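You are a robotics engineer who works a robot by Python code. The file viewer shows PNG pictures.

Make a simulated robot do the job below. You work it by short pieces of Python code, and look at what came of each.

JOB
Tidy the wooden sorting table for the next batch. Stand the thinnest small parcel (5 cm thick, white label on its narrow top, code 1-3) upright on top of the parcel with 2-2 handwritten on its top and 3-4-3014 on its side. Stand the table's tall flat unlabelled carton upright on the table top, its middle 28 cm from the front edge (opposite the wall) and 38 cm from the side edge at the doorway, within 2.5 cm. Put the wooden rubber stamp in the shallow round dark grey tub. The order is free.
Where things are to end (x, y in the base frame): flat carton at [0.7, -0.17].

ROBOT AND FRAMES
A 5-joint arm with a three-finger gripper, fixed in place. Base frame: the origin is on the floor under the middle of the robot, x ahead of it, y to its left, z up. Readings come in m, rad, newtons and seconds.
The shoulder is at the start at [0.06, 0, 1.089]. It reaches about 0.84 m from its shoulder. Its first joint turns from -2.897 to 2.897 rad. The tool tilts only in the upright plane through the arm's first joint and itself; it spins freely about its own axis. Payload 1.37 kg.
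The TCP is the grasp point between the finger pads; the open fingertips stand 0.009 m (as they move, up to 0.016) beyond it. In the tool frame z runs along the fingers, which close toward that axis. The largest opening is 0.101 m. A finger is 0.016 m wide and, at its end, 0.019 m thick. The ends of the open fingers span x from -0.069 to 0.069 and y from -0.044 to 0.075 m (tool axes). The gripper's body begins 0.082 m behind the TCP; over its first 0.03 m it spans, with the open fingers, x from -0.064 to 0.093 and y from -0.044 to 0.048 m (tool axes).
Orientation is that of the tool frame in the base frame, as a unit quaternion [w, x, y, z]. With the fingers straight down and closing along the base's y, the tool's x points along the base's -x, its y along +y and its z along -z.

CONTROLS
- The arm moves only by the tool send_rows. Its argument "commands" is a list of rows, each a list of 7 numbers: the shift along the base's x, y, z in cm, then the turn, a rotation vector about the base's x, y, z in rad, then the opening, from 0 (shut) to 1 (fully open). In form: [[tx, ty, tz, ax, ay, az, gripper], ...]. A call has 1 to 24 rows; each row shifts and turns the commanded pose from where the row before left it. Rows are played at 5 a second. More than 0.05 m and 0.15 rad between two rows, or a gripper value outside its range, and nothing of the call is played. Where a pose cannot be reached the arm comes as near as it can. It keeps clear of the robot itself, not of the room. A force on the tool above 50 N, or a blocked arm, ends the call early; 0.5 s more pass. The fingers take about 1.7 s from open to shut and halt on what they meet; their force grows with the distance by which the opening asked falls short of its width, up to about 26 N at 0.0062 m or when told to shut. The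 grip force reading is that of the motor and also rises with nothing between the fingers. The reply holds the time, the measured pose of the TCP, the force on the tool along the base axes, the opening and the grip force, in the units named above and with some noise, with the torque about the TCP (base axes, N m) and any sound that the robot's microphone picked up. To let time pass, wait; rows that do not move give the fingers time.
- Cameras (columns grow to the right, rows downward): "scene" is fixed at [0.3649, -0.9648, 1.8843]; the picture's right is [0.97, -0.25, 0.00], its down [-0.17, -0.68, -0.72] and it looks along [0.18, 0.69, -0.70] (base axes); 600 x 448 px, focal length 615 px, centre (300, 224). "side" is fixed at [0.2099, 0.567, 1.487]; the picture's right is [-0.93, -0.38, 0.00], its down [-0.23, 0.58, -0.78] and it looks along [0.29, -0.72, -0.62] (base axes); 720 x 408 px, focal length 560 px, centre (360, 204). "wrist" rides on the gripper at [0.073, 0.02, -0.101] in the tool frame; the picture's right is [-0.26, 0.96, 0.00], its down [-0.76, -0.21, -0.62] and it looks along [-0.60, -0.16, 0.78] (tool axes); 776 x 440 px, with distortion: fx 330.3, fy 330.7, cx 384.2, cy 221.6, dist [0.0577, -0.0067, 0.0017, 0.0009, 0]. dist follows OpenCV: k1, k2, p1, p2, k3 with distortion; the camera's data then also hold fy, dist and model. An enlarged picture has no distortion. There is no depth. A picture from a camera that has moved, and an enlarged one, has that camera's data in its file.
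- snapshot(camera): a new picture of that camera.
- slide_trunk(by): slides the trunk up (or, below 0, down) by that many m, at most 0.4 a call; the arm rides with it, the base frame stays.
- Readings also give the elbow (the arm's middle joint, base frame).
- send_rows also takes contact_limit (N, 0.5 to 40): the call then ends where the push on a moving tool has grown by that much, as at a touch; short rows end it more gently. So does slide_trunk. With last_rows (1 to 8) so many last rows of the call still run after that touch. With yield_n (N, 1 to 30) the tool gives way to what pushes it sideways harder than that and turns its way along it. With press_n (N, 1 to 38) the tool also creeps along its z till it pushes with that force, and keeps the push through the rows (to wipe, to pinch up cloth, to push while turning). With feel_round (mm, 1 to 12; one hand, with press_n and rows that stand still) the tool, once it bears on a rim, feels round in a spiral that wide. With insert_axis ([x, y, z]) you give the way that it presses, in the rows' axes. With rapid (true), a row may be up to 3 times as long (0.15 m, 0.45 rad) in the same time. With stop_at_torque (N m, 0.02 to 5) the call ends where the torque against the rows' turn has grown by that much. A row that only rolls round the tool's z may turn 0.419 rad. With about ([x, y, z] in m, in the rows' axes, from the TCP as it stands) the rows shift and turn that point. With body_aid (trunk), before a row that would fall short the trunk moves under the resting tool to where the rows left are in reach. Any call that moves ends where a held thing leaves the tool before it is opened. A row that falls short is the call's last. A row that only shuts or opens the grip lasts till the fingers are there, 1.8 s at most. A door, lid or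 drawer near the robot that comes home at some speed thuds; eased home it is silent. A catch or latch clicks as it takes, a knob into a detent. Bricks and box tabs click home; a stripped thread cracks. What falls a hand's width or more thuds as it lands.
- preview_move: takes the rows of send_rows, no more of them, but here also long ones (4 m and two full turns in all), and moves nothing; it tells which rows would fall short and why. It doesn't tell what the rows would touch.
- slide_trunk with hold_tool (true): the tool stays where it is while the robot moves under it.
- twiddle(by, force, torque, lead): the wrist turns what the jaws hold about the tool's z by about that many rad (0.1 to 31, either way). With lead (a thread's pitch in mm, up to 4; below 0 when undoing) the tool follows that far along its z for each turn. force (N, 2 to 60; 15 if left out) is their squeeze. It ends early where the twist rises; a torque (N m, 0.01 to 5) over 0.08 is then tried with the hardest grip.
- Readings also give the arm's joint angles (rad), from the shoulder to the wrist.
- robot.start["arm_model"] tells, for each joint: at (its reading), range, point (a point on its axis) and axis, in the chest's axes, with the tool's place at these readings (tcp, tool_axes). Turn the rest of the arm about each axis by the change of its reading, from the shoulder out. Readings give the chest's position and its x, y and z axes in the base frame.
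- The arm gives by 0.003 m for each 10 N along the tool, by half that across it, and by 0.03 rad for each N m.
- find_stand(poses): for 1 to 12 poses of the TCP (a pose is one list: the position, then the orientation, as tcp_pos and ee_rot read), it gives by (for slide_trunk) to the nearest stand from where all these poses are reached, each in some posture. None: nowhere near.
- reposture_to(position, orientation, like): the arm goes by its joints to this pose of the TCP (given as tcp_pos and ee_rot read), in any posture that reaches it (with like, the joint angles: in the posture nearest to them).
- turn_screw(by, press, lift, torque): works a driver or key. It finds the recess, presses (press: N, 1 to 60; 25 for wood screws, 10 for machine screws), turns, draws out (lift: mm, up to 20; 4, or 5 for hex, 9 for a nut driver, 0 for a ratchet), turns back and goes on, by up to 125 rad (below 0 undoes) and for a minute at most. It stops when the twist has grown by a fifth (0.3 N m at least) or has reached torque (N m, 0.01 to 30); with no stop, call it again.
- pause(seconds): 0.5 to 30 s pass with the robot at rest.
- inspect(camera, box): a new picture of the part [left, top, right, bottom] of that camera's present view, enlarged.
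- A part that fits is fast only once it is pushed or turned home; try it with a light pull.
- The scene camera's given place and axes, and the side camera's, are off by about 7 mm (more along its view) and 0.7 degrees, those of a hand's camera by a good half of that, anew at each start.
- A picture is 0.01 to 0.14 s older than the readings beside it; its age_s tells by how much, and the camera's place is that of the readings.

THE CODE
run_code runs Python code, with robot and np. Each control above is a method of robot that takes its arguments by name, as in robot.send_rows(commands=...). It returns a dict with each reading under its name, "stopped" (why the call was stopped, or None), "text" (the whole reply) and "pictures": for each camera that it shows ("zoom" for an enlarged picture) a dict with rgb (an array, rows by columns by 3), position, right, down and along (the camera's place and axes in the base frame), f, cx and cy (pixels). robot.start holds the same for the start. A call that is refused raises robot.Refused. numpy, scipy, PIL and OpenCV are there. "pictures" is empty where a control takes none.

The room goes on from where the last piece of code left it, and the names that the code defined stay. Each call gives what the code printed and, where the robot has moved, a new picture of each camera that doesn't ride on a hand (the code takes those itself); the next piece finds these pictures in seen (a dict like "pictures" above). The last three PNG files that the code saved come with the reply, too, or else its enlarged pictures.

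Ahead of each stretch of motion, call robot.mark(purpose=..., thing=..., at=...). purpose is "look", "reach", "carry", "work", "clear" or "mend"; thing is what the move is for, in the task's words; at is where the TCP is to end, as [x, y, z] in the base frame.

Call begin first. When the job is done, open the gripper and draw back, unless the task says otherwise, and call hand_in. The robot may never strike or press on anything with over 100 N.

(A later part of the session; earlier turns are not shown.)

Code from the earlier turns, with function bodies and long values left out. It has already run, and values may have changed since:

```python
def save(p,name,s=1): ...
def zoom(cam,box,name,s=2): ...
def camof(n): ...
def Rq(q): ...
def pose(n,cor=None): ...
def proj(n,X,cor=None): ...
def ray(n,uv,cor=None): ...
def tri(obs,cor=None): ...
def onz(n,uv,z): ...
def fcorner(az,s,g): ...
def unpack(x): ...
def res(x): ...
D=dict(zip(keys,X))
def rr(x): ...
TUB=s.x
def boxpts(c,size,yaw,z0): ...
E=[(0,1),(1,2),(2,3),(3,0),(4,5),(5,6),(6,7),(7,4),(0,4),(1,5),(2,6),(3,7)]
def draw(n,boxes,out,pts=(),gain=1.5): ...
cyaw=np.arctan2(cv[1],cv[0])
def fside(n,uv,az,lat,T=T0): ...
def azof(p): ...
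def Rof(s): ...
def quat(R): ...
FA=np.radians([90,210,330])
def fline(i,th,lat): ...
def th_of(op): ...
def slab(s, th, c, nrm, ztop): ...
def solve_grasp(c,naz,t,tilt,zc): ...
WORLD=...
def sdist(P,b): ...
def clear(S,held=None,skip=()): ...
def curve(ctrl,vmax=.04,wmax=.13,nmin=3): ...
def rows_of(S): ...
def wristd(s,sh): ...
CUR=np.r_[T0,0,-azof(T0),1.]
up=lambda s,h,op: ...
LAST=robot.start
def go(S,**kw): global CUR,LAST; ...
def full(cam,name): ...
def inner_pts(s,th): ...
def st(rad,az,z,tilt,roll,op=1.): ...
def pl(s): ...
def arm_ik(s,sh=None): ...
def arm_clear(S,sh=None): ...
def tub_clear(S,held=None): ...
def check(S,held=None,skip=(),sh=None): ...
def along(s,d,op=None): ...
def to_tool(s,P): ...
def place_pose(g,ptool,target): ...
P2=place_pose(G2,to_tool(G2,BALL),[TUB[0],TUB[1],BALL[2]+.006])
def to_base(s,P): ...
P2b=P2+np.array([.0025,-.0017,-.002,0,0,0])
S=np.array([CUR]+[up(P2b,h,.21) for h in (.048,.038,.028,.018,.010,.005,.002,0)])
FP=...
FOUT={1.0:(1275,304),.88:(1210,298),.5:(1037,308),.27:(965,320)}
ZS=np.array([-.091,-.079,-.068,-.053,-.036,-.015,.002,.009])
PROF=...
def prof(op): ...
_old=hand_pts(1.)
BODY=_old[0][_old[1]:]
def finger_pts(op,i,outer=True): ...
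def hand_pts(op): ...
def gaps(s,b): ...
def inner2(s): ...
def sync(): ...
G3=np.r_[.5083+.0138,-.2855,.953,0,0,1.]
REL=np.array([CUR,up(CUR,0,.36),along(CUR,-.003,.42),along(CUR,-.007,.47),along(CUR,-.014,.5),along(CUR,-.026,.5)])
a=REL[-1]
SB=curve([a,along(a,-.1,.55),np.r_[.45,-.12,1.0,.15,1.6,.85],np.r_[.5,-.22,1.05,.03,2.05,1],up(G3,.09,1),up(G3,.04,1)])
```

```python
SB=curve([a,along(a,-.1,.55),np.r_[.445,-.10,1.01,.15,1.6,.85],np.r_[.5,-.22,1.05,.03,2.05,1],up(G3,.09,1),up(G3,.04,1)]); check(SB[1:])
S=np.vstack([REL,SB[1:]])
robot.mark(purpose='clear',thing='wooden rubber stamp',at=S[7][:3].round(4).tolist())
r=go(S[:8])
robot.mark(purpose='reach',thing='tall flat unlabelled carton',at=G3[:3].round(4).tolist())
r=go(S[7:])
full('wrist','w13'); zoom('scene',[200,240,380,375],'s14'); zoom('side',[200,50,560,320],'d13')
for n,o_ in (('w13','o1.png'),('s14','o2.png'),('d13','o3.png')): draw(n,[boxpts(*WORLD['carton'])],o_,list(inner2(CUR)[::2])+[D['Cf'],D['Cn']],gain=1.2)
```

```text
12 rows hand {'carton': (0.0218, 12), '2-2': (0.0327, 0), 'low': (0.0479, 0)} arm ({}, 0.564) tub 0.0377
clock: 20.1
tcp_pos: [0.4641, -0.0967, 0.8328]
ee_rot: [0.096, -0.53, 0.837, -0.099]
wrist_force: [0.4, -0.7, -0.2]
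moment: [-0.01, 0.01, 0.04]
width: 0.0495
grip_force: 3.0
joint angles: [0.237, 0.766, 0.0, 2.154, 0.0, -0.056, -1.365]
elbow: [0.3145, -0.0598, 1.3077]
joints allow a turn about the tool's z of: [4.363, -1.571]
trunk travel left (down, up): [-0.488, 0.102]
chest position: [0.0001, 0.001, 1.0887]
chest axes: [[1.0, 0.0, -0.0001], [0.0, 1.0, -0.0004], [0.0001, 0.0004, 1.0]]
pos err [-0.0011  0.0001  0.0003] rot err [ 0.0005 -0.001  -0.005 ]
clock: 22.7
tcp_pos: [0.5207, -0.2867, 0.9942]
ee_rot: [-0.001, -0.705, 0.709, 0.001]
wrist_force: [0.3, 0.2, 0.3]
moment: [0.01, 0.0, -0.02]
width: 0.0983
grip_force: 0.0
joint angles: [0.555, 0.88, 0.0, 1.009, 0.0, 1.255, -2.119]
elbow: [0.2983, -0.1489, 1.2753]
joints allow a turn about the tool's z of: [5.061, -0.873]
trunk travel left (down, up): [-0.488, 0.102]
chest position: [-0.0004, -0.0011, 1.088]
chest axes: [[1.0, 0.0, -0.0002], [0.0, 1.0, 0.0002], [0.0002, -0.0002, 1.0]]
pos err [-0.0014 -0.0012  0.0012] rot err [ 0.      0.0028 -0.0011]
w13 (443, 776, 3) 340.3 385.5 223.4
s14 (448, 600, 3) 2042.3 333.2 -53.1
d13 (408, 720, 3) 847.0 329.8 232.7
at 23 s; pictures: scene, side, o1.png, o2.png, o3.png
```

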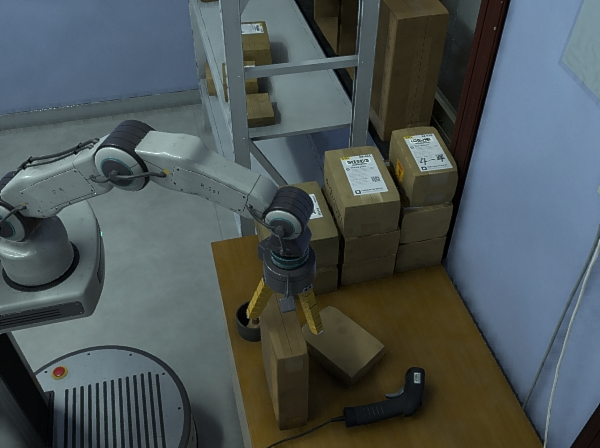

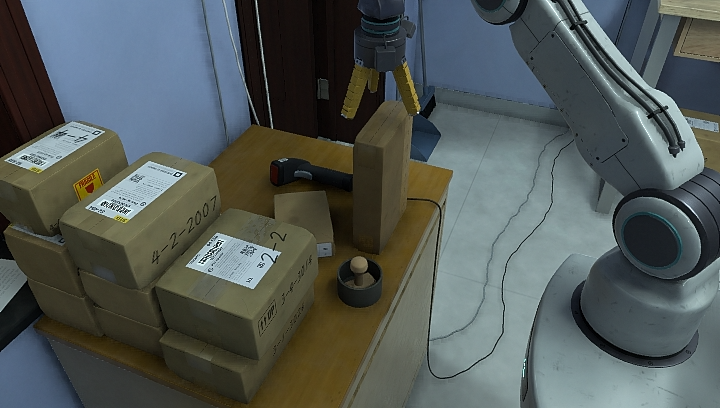

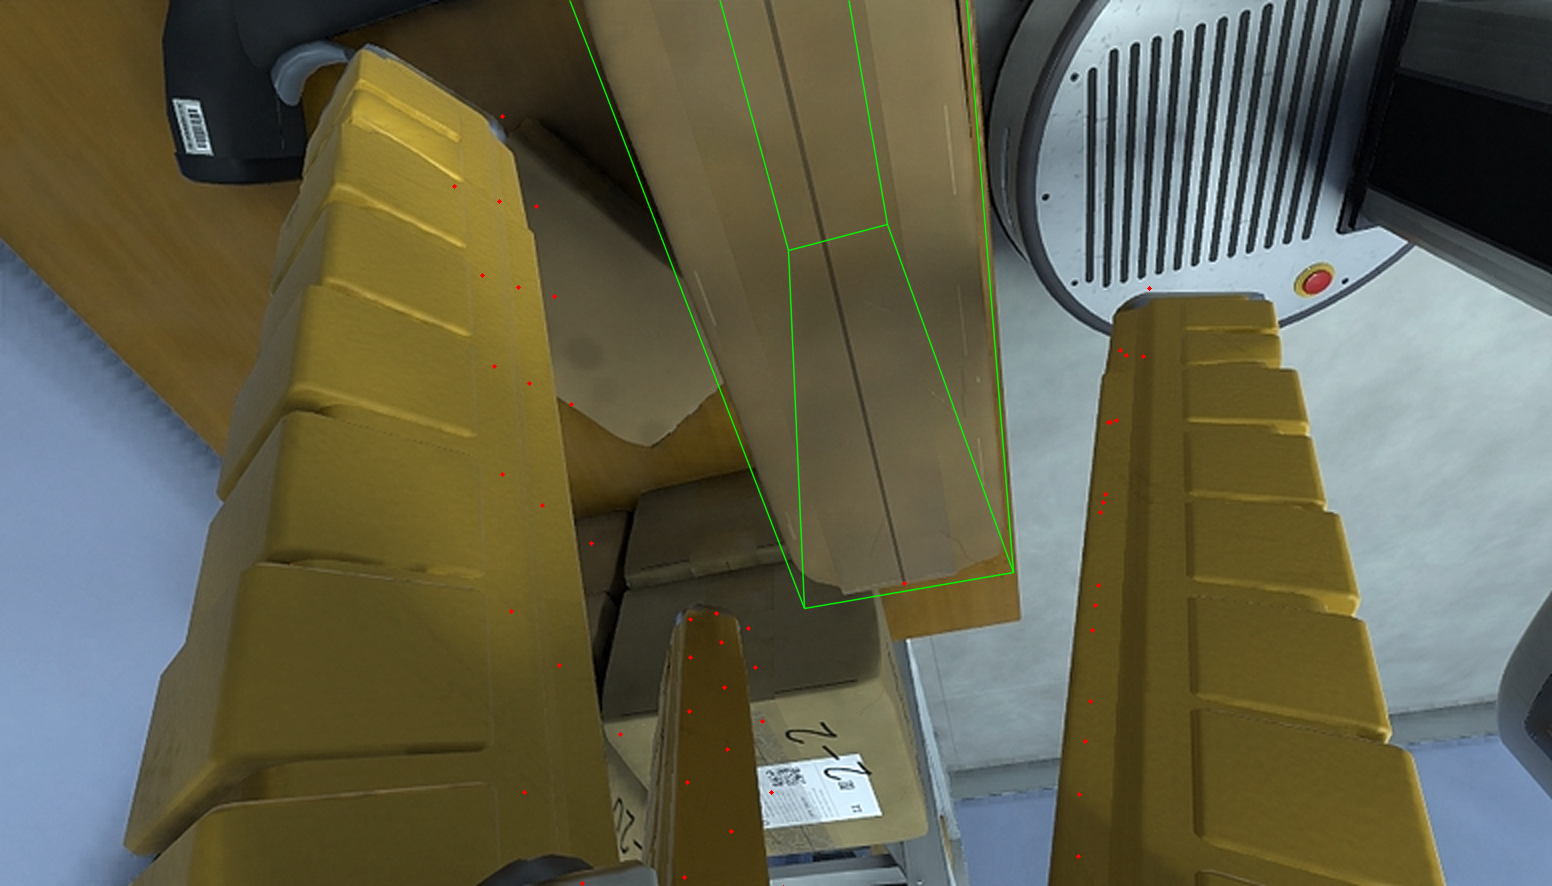

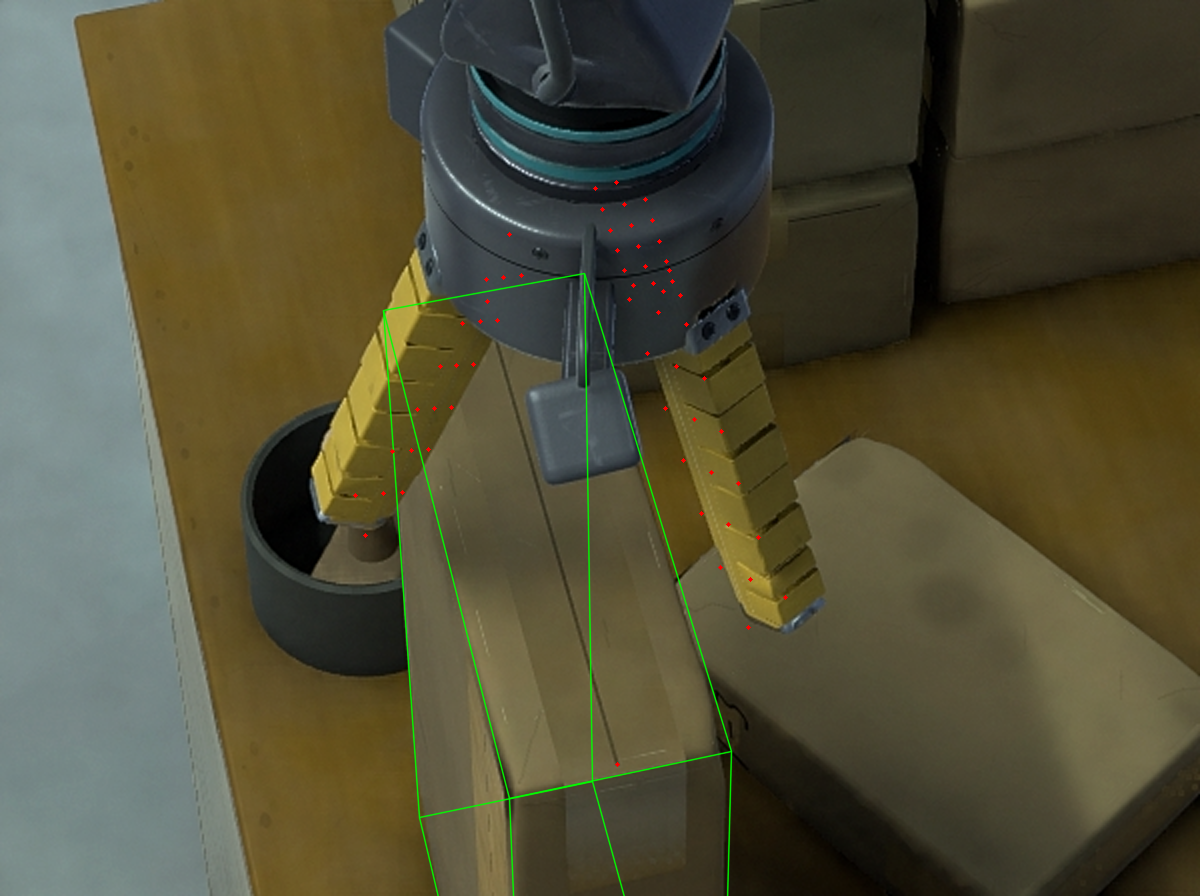

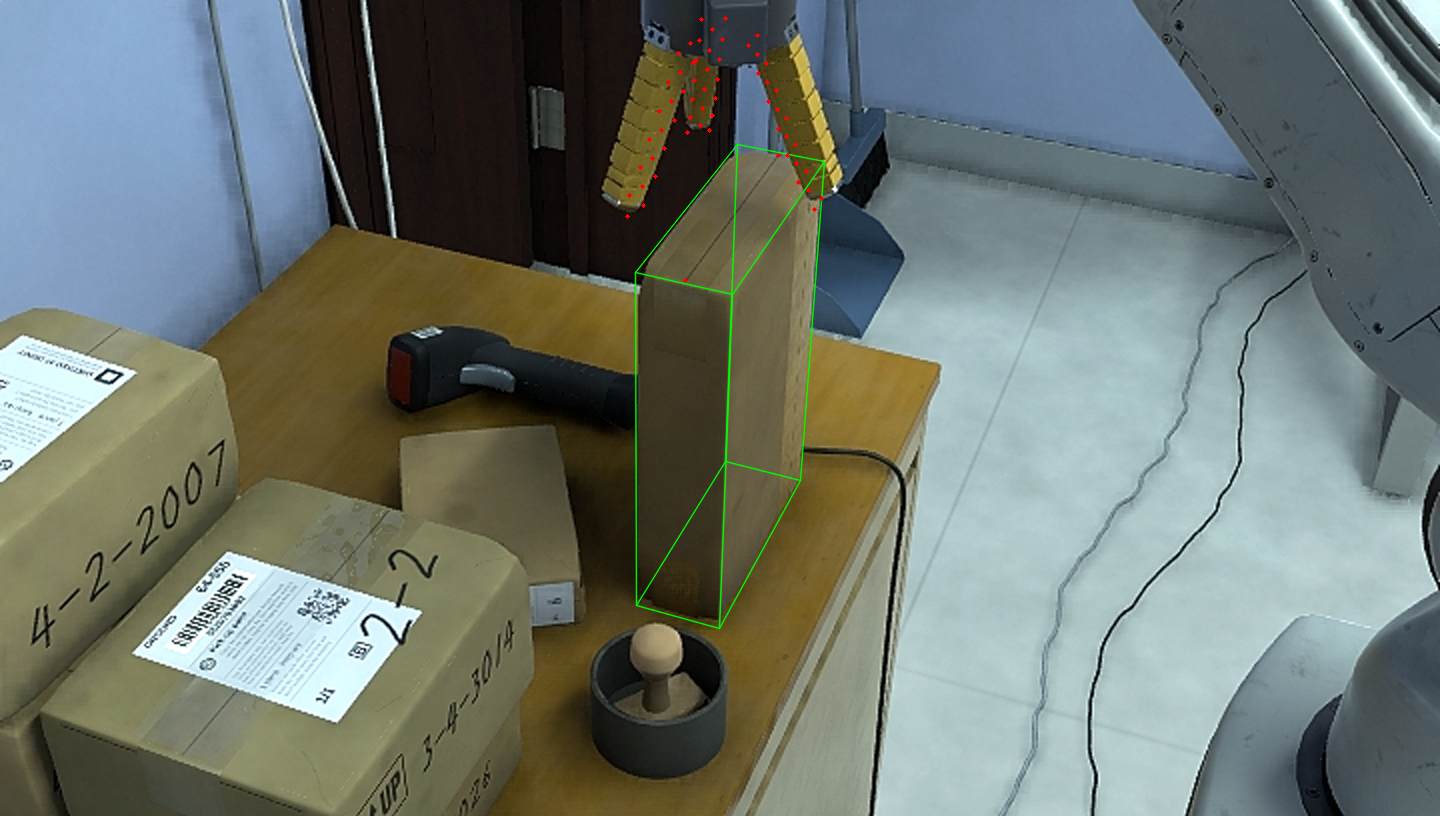

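```python
G3[2]=.951
S=curve([CUR,G3],vmax=.022)
S=np.vstack([S,[up(G3,0,o) for o in (.88,.80,.72,.6,.6,.6)]])
r=go(S)
full('wrist','w14'); zoom('scene',[200,250,380,385],'s15'); zoom('side',[280,50,490,170],'d14')
```

```text
clock: 26.4
tcp_pos: [0.523, -0.2857, 0.9505]
ee_rot: [0.0, -0.705, 0.709, 0.001]
wrist_force: [-0.3, 0.2, 0.4]
mean force: [-0.24, -0.03, -0.09]
moment: [-0.03, -0.02, 0.0]
width: 0.0833
grip_force: 20.9
joint angles: [0.555, 0.92, 0.0, 1.086, 0.0, 1.134, -2.119]
elbow: [0.3057, -0.1557, 1.2686]
joints allow a turn about the tool's z of: [5.061, -0.873]
trunk travel left (down, up): [-0.488, 0.102]
chest position: [-0.0002, -0.0011, 1.088]
chest axes: [[1.0, 0.0, -0.0003], [0.0, 1.0, 0.0002], [0.0003, -0.0002, 1.0]]
pos err [ 0.0009 -0.0002 -0.0005] rot err [ 0.0014  0.0014 -0.0011]
w14 (443, 776, 3) 340.3 385.5 223.4
s15 (448, 600, 3) 2042.3 333.2 -86.3
d14 (408, 720, 3) 1905.7 275.0 523.6
at 26 s; pictures: scene, side, w14.png, s15.png, d14.png
```

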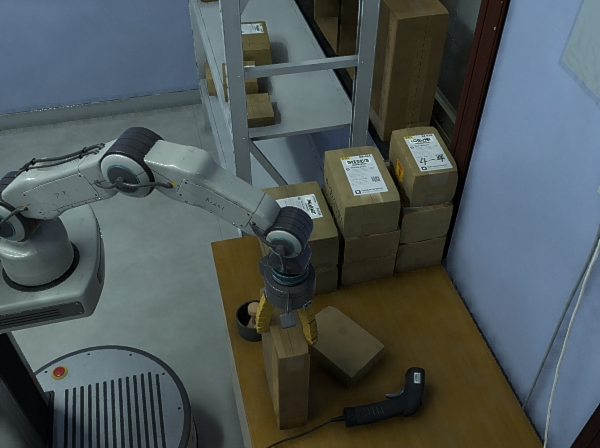

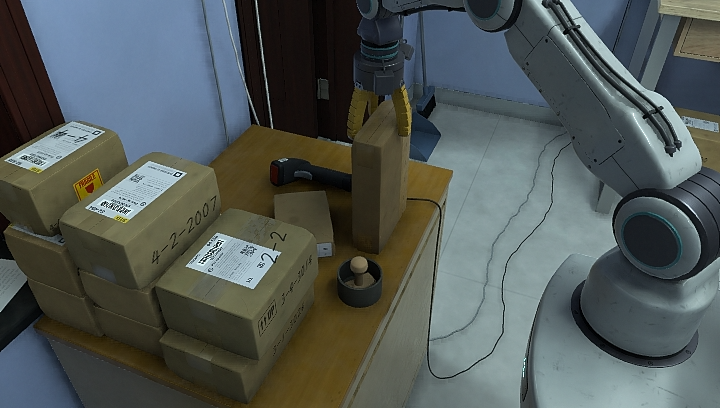

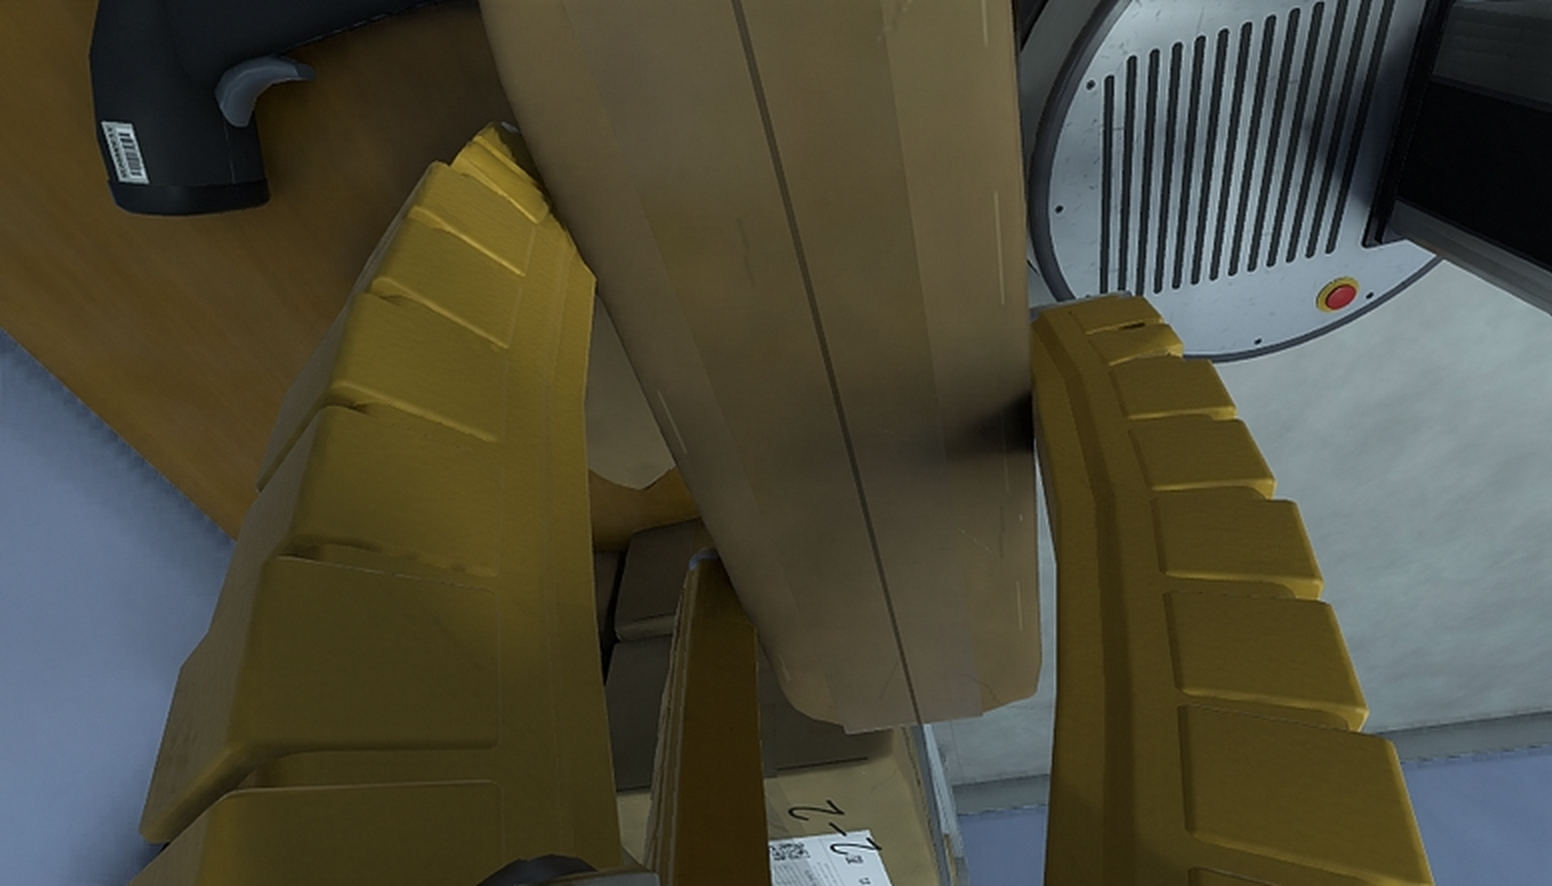

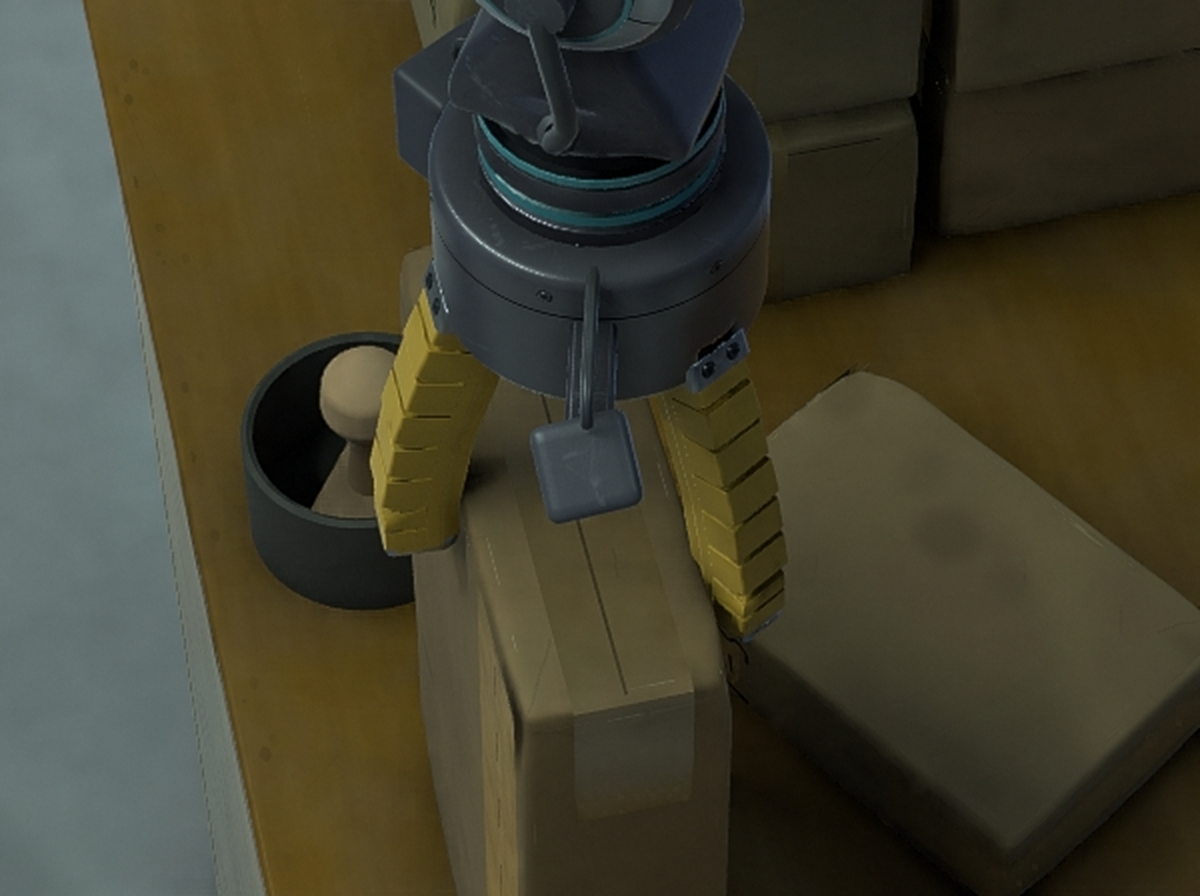

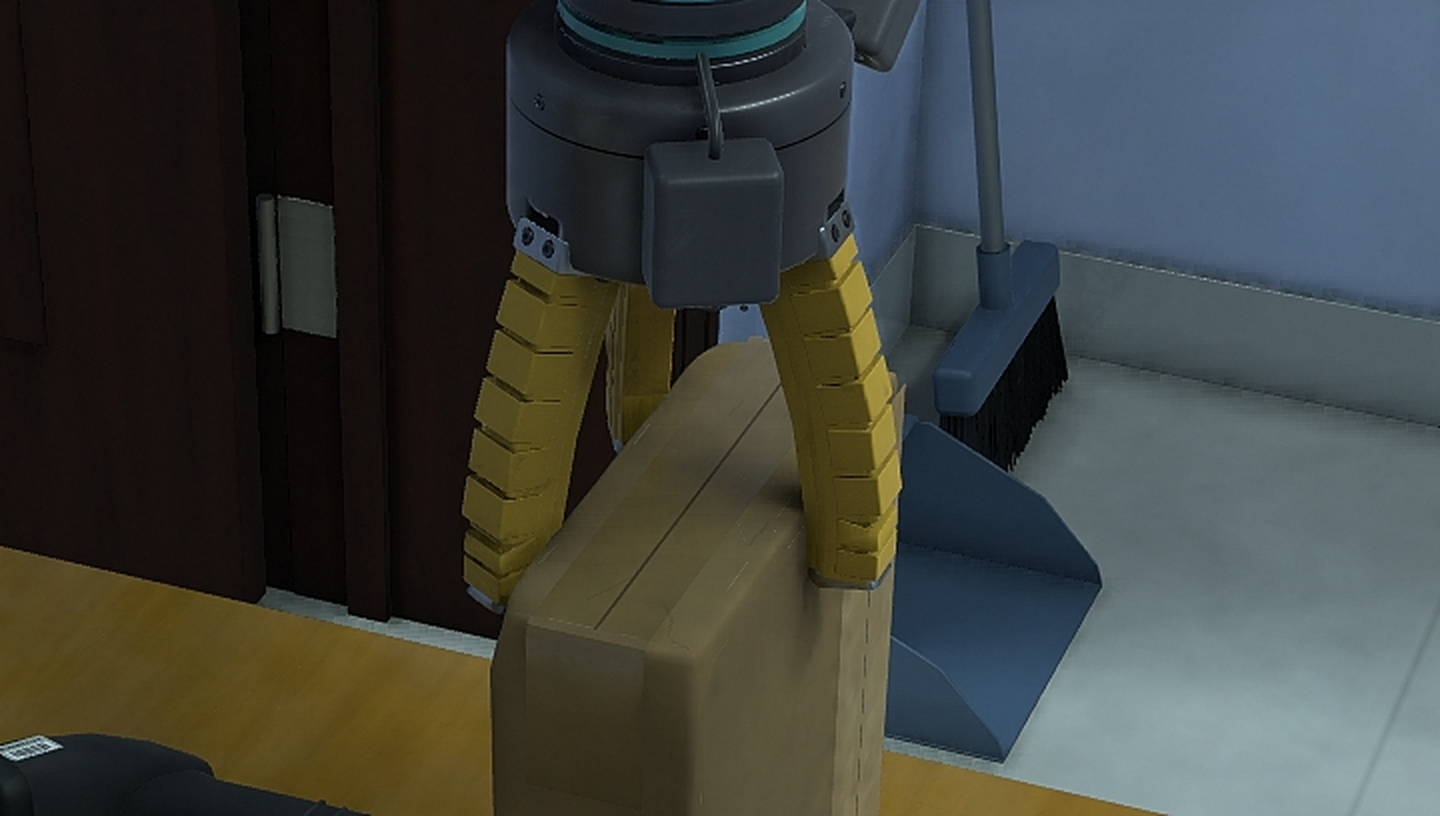

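```python
G3[5]=.6
cn=tri({'s15':(626,694),'d14':(0,0)}) if False else onz('s15',(626,694),.965); cf=tri({'d14':(596,628),'w14':(917,724)}); print(cn,cf)
HC=to_tool(G3,boxpts((.510,-.2855),(.17,.06,.265),cyaw,.70))
def dense(Bx,n=9): return np.vstack([np.linspace(Bx[i],Bx[j],n) for i,j in E])
PARK=np.r_[.477+.012,.061,.951,0,0,.6]; PARK[4]=np.radians(94)-azof(PARK)
robot.mark(purpose='mend',thing='tall flat unlabelled carton (out of the fallen parcel\'s way)',at=PARK[:3].round(4).tolist())
r=go(curve([CUR,up(G3,.04,.6)],vmax=.02))
full('wrist','w15'); zoom('scene',[180,250,440,445],'s16'); zoom('side',[240,60,560,270],'d15')
for n,o_ in (('w15','o1.png'),('s16','o2.png'),('d15','o3.png')): draw(n,[to_base(CUR,HC)],o_,gain=1.3)
```

```text
[ 0.51032503 -0.36657814  0.965     ] [ 0.51205741 -0.20454564  0.96462352]
clock: 28.3
tcp_pos: [0.5216, -0.2872, 0.9901]
ee_rot: [0.0, -0.705, 0.709, 0.001]
wrist_force: [-0.7, 0.1, -1.9]
moment: [0.0, 0.02, 0.02]
width: 0.0833
grip_force: 21.3
joint angles: [0.555, 0.876, 0.0, 1.025, 0.0, 1.241, -2.119]
elbow: [0.2976, -0.1498, 1.2789]
joints allow a turn about the tool's z of: [5.061, -0.873]
trunk travel left (down, up): [-0.488, 0.102]
chest position: [-0.0003, -0.0011, 1.088]
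chest axes: [[1.0, 0.0, -0.0003], [0.0, 1.0, 0.0002], [0.0003, -0.0002, 1.0]]
pos err [-0.0005 -0.0017 -0.0009] rot err [ 0.0014  0.0014 -0.0011]
w15 (443, 776, 3) 340.3 385.5 223.4
s16 (448, 600, 3) 1413.9 277.0 -59.7
d15 (408, 720, 3) 1088.9 282.3 279.8
at 28 s; pictures: scene, side, o1.png, o2.png, o3.png
```

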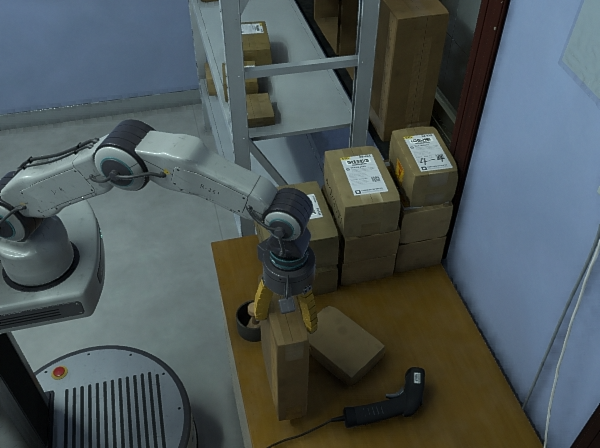

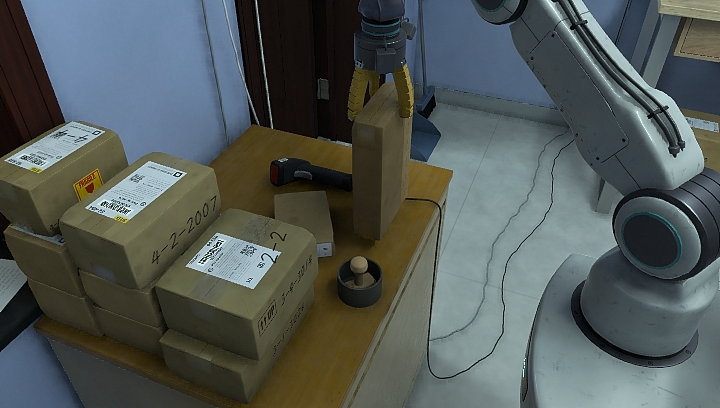

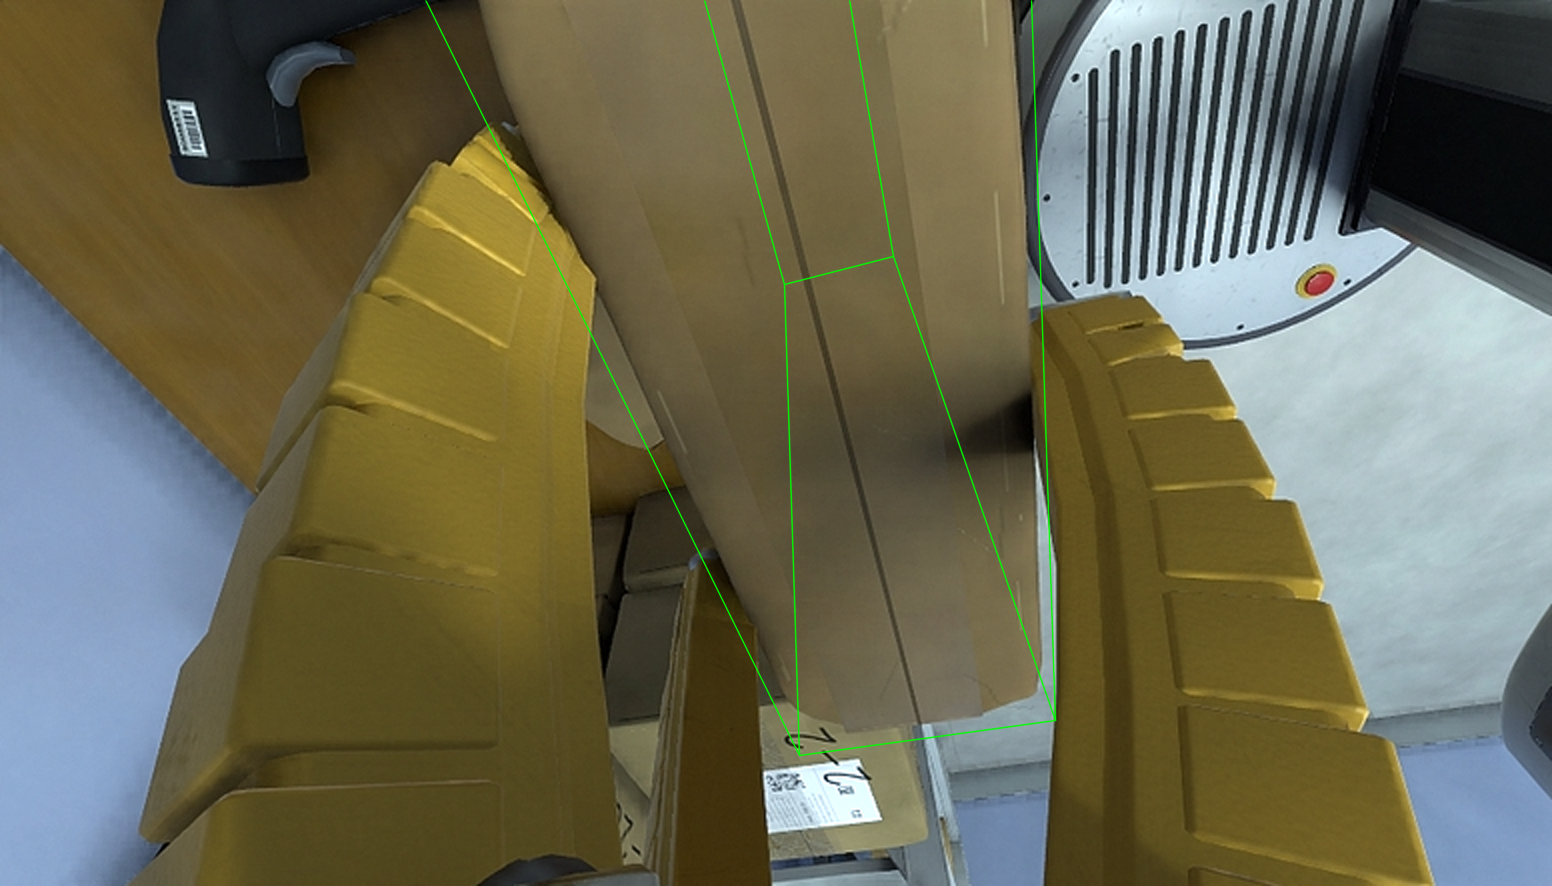

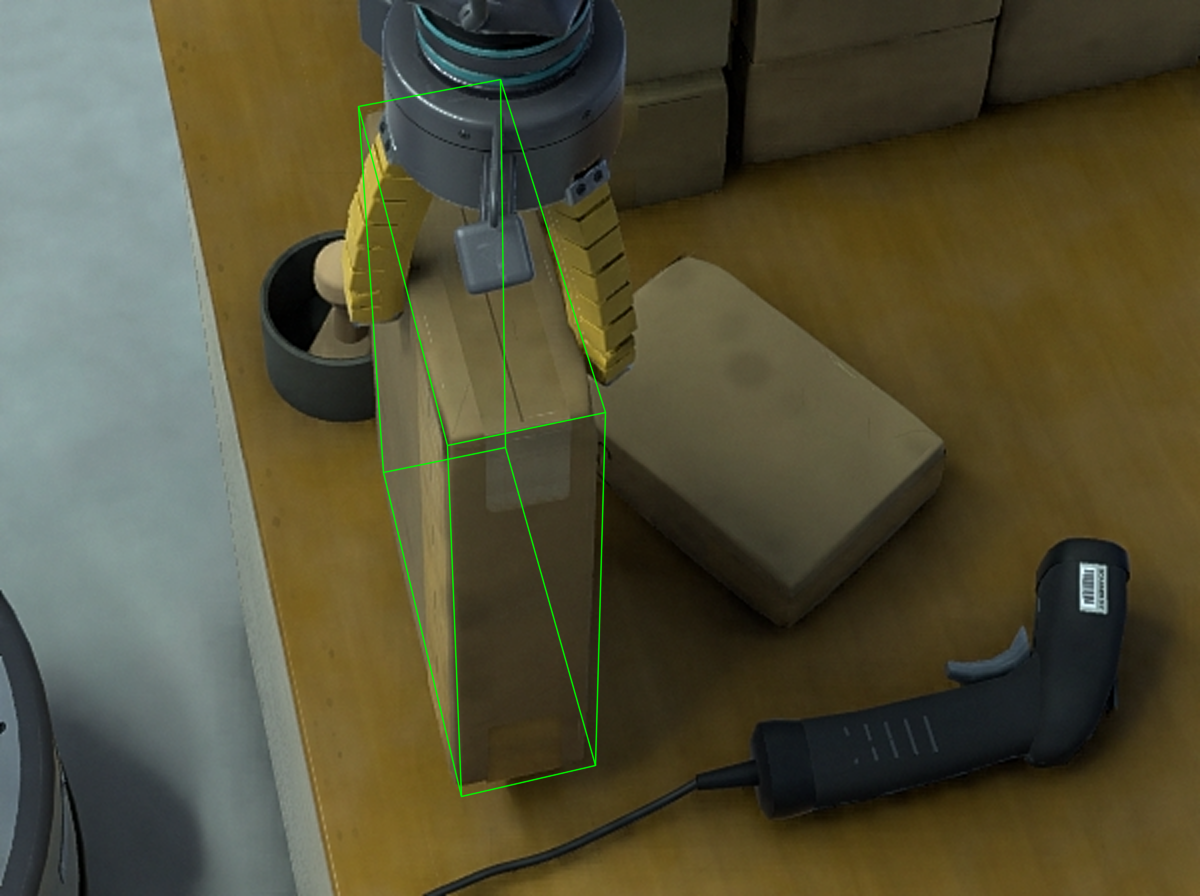

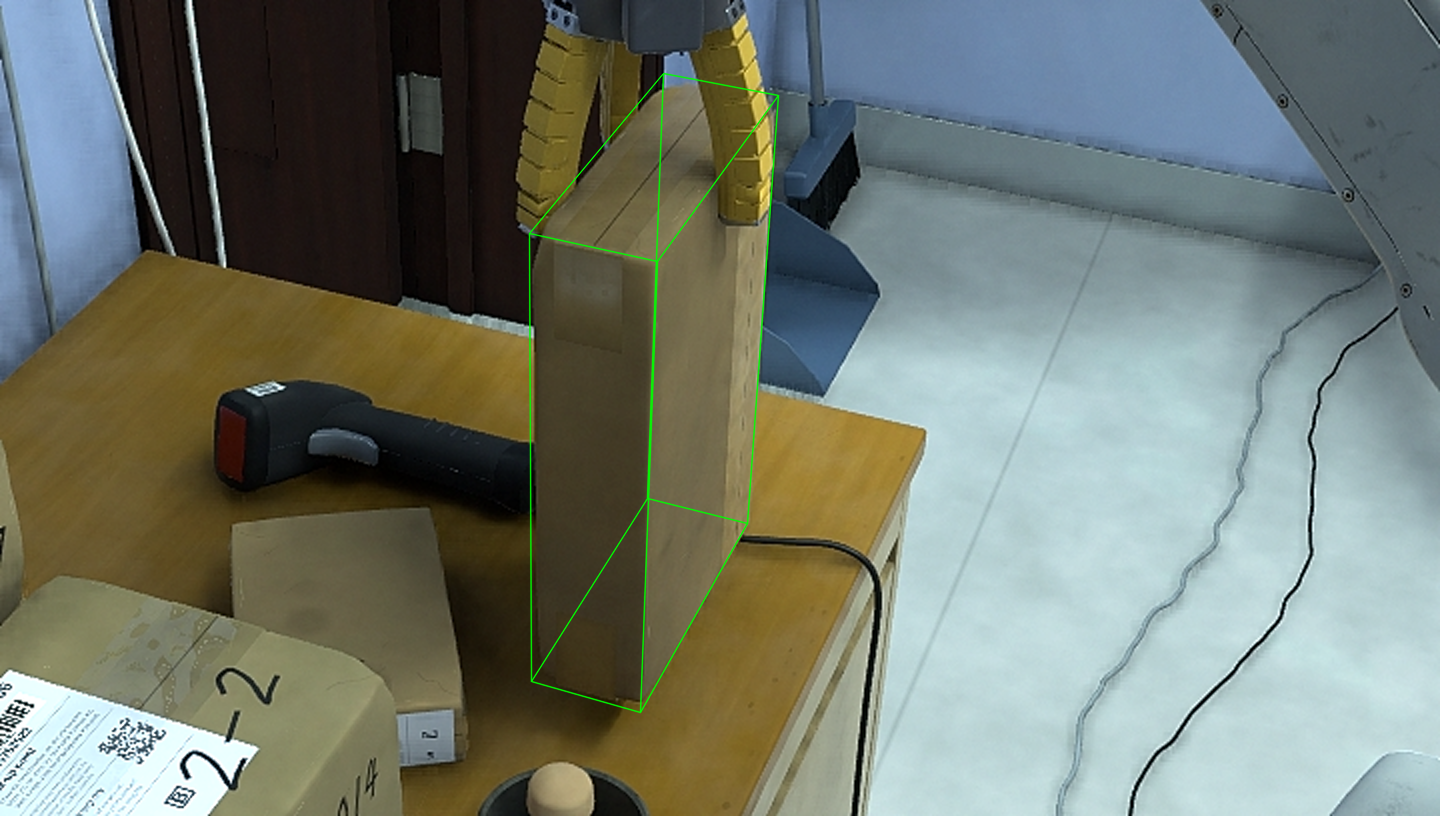

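```python
WORLD['tub']=((TUB[0],TUB[1]),(.08,.08,.05),0,.70); WORLD['stamp']=((.484,-.102),(.06,.06,.088),0,.70)
def vs(x,y,z,psi,op): return np.r_[x,y,z,0,np.radians(psi)-azof([x,y]),op]
S=curve([CUR,vs(.518,-.283,1.05,90,.6),vs(.487,-.21,1.075,91,.6),vs(.486,-.05,1.07,93,.6),vs(.489,.055,1.068,94,.6),up(PARK,.07,.6),up(PARK,.012,.6)],vmax=.03)
check(S,dense(HC,15),skip=('carton',)); c=clear(S,dense(HC,15),('carton','table')); assert min(v[0] for v in c.values())>.012
r=go(S)
zoom('scene',[150,120,370,320],'s17'); zoom('side',[150,120,560,408],'d16')
for n,o_ in (('s17','o2.png'),('d16','o3.png')): draw(n,[to_base(CUR,HC)],o_,gain=1.3)
```

```text
18 rows hand {'thin': (0.0361, 0), 'table': (0.012, 18), 'scanner': (0.0602, 0), 'tub': (0.034, 16), 'stamp': (0.0255, 13), '2-2': (0.0172, 16), 'low': (0.0338, 15), 'shelf': (0.073, 17)} arm ({}, 0.5634) tub 0.0338
clock: 33.0
tcp_pos: [0.4902, 0.0601, 0.9648]
ee_rot: [0.001, 0.73, -0.683, -0.001]
wrist_force: [0.1, -0.3, -1.5]
moment: [-0.01, 0.0, 0.02]
width: 0.0833
grip_force: 21.3
joint angles: [-0.136, 0.585, 0.0, 1.724, 0.0, 0.833, -1.501]
elbow: [0.2723, 0.0262, 1.3487]
joints allow a turn about the tool's z of: [4.363, -1.396]
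trunk travel left (down, up): [-0.488, 0.102]
chest position: [-0.0009, 0.0017, 1.0892]
chest axes: [[1.0, 0.0, -0.0002], [0.0, 1.0, -0.0008], [0.0002, 0.0008, 1.0]]
pos err [ 0.0012 -0.0009  0.0018] rot err [-0.0001  0.0028 -0.0033]
s17 (448, 600, 3) 1378.6 389.6 233.0
d16 (408, 720, 3) 794.0 367.1 119.0
at 33 s; pictures: scene, side, d16.png, o2.png, o3.png
```

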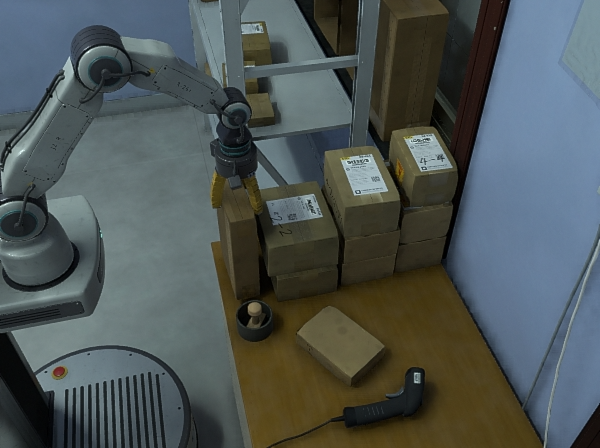

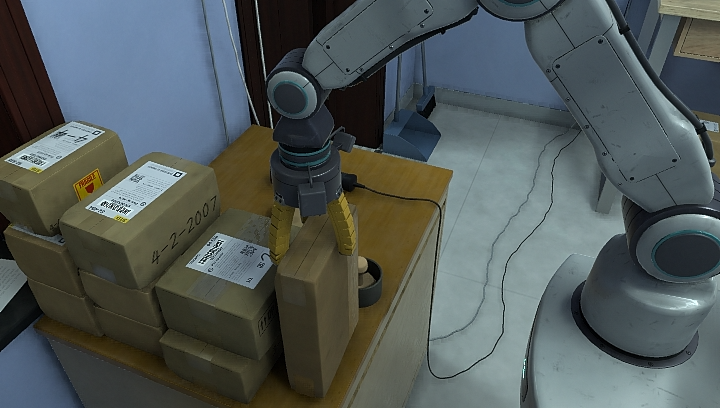

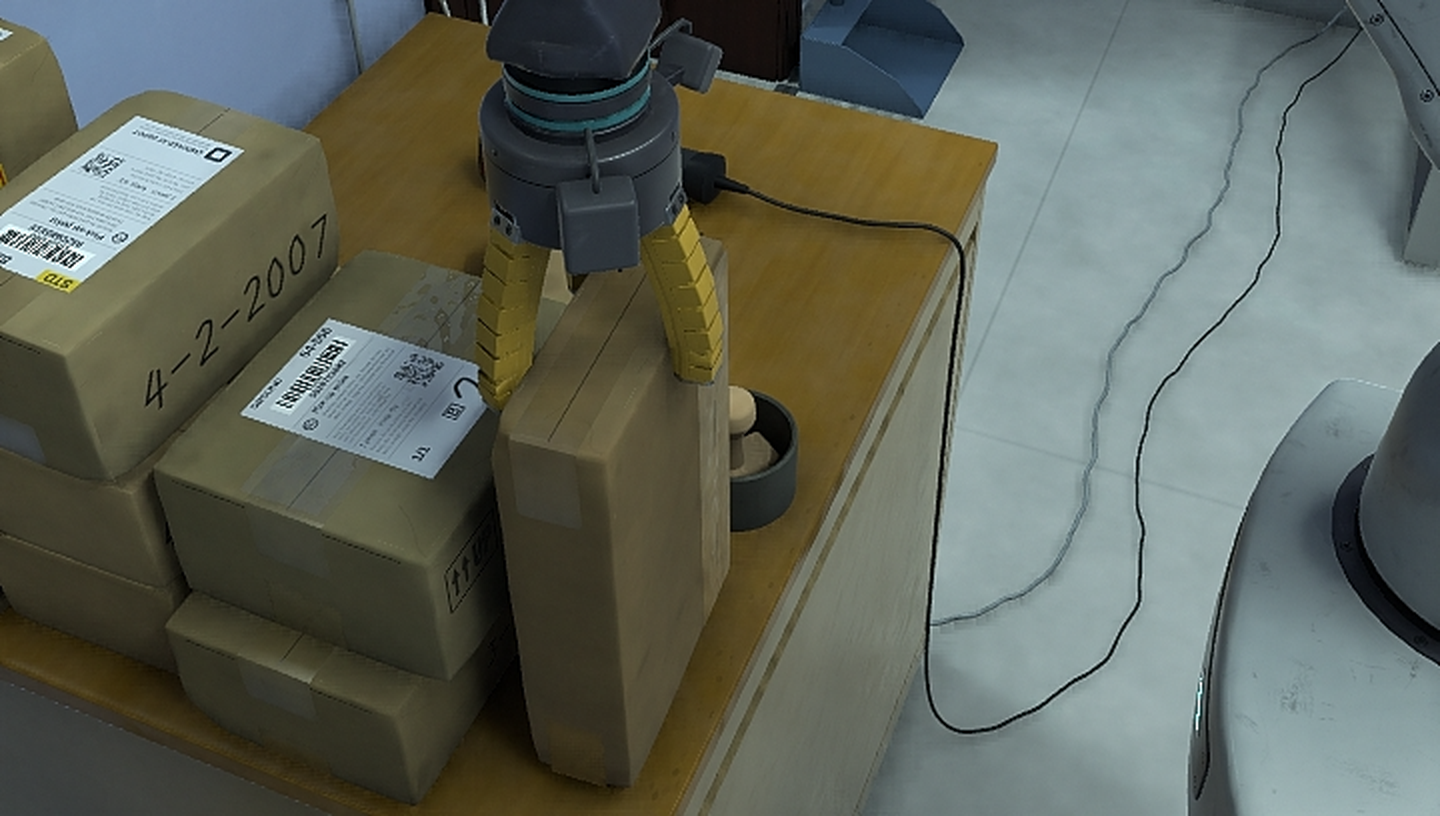

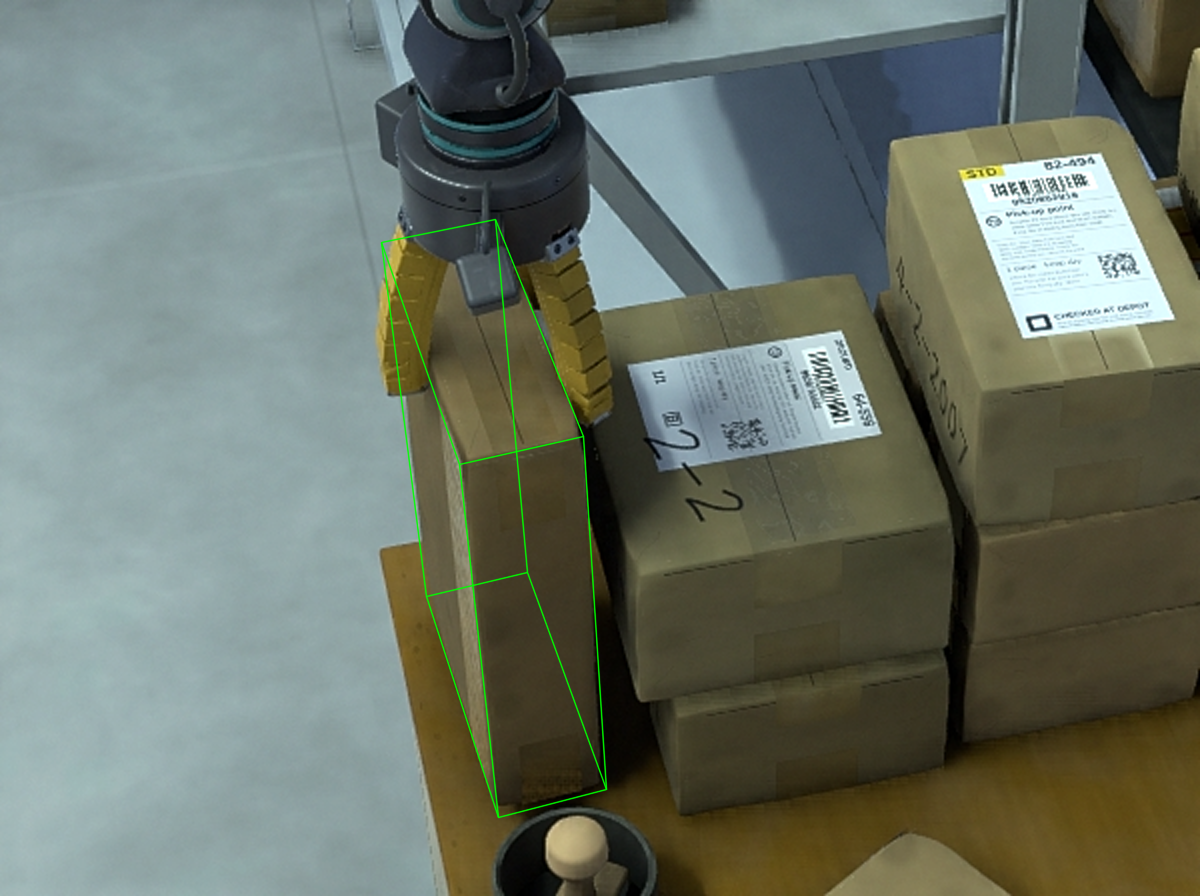

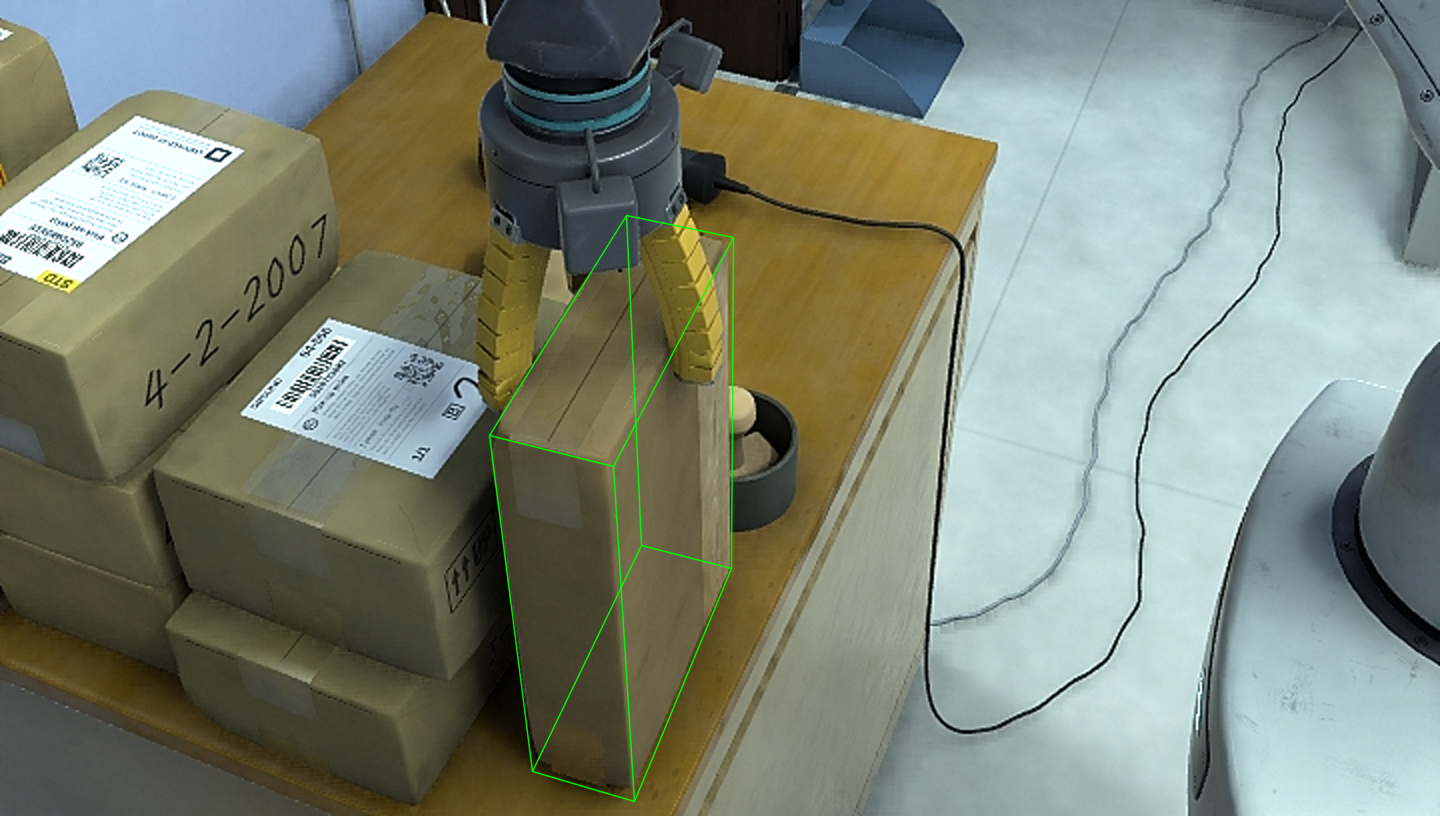

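```python
S=np.array([CUR]+[up(PARK,h,.6) for h in (.006,.003,.001,-.0005,-.002,-.0035,-.005)])
r=go(S,contact_limit=2.5); sync()
zoom('scene',[240,280,460,445],'s18')
```

```text
clock: 34.8
tcp_pos: [0.4895, 0.0611, 0.9519]
ee_rot: [0.002, 0.73, -0.683, -0.001]
wrist_force: [-0.8, 0.3, -2.5]
moment: [0.0, -0.06, -0.01]
width: 0.0833
grip_force: 20.9
joint angles: [-0.138, 0.606, 0.0, 1.745, 0.0, 0.792, -1.499]
elbow: [0.2807, 0.0305, 1.3448]
joints allow a turn about the tool's z of: [4.363, -1.396]
trunk travel left (down, up): [-0.488, 0.102]
chest position: [-0.0009, 0.0017, 1.0892]
chest axes: [[1.0, 0.0, -0.0002], [0.0, 1.0, -0.0009], [0.0002, 0.0009, 1.0]]
stopped in row 6: the force on the tool changed by as much as was asked; the commanded pose now lies on the row's line, as far along as the tool got
pos err [0.0005 0.0001 0.0059] rot err [-0.0016  0.0042 -0.0033]
s18 (448, 600, 3) 1671.0 164.2 -152.0
at 35 s; pictures: scene, side, s18.png
```

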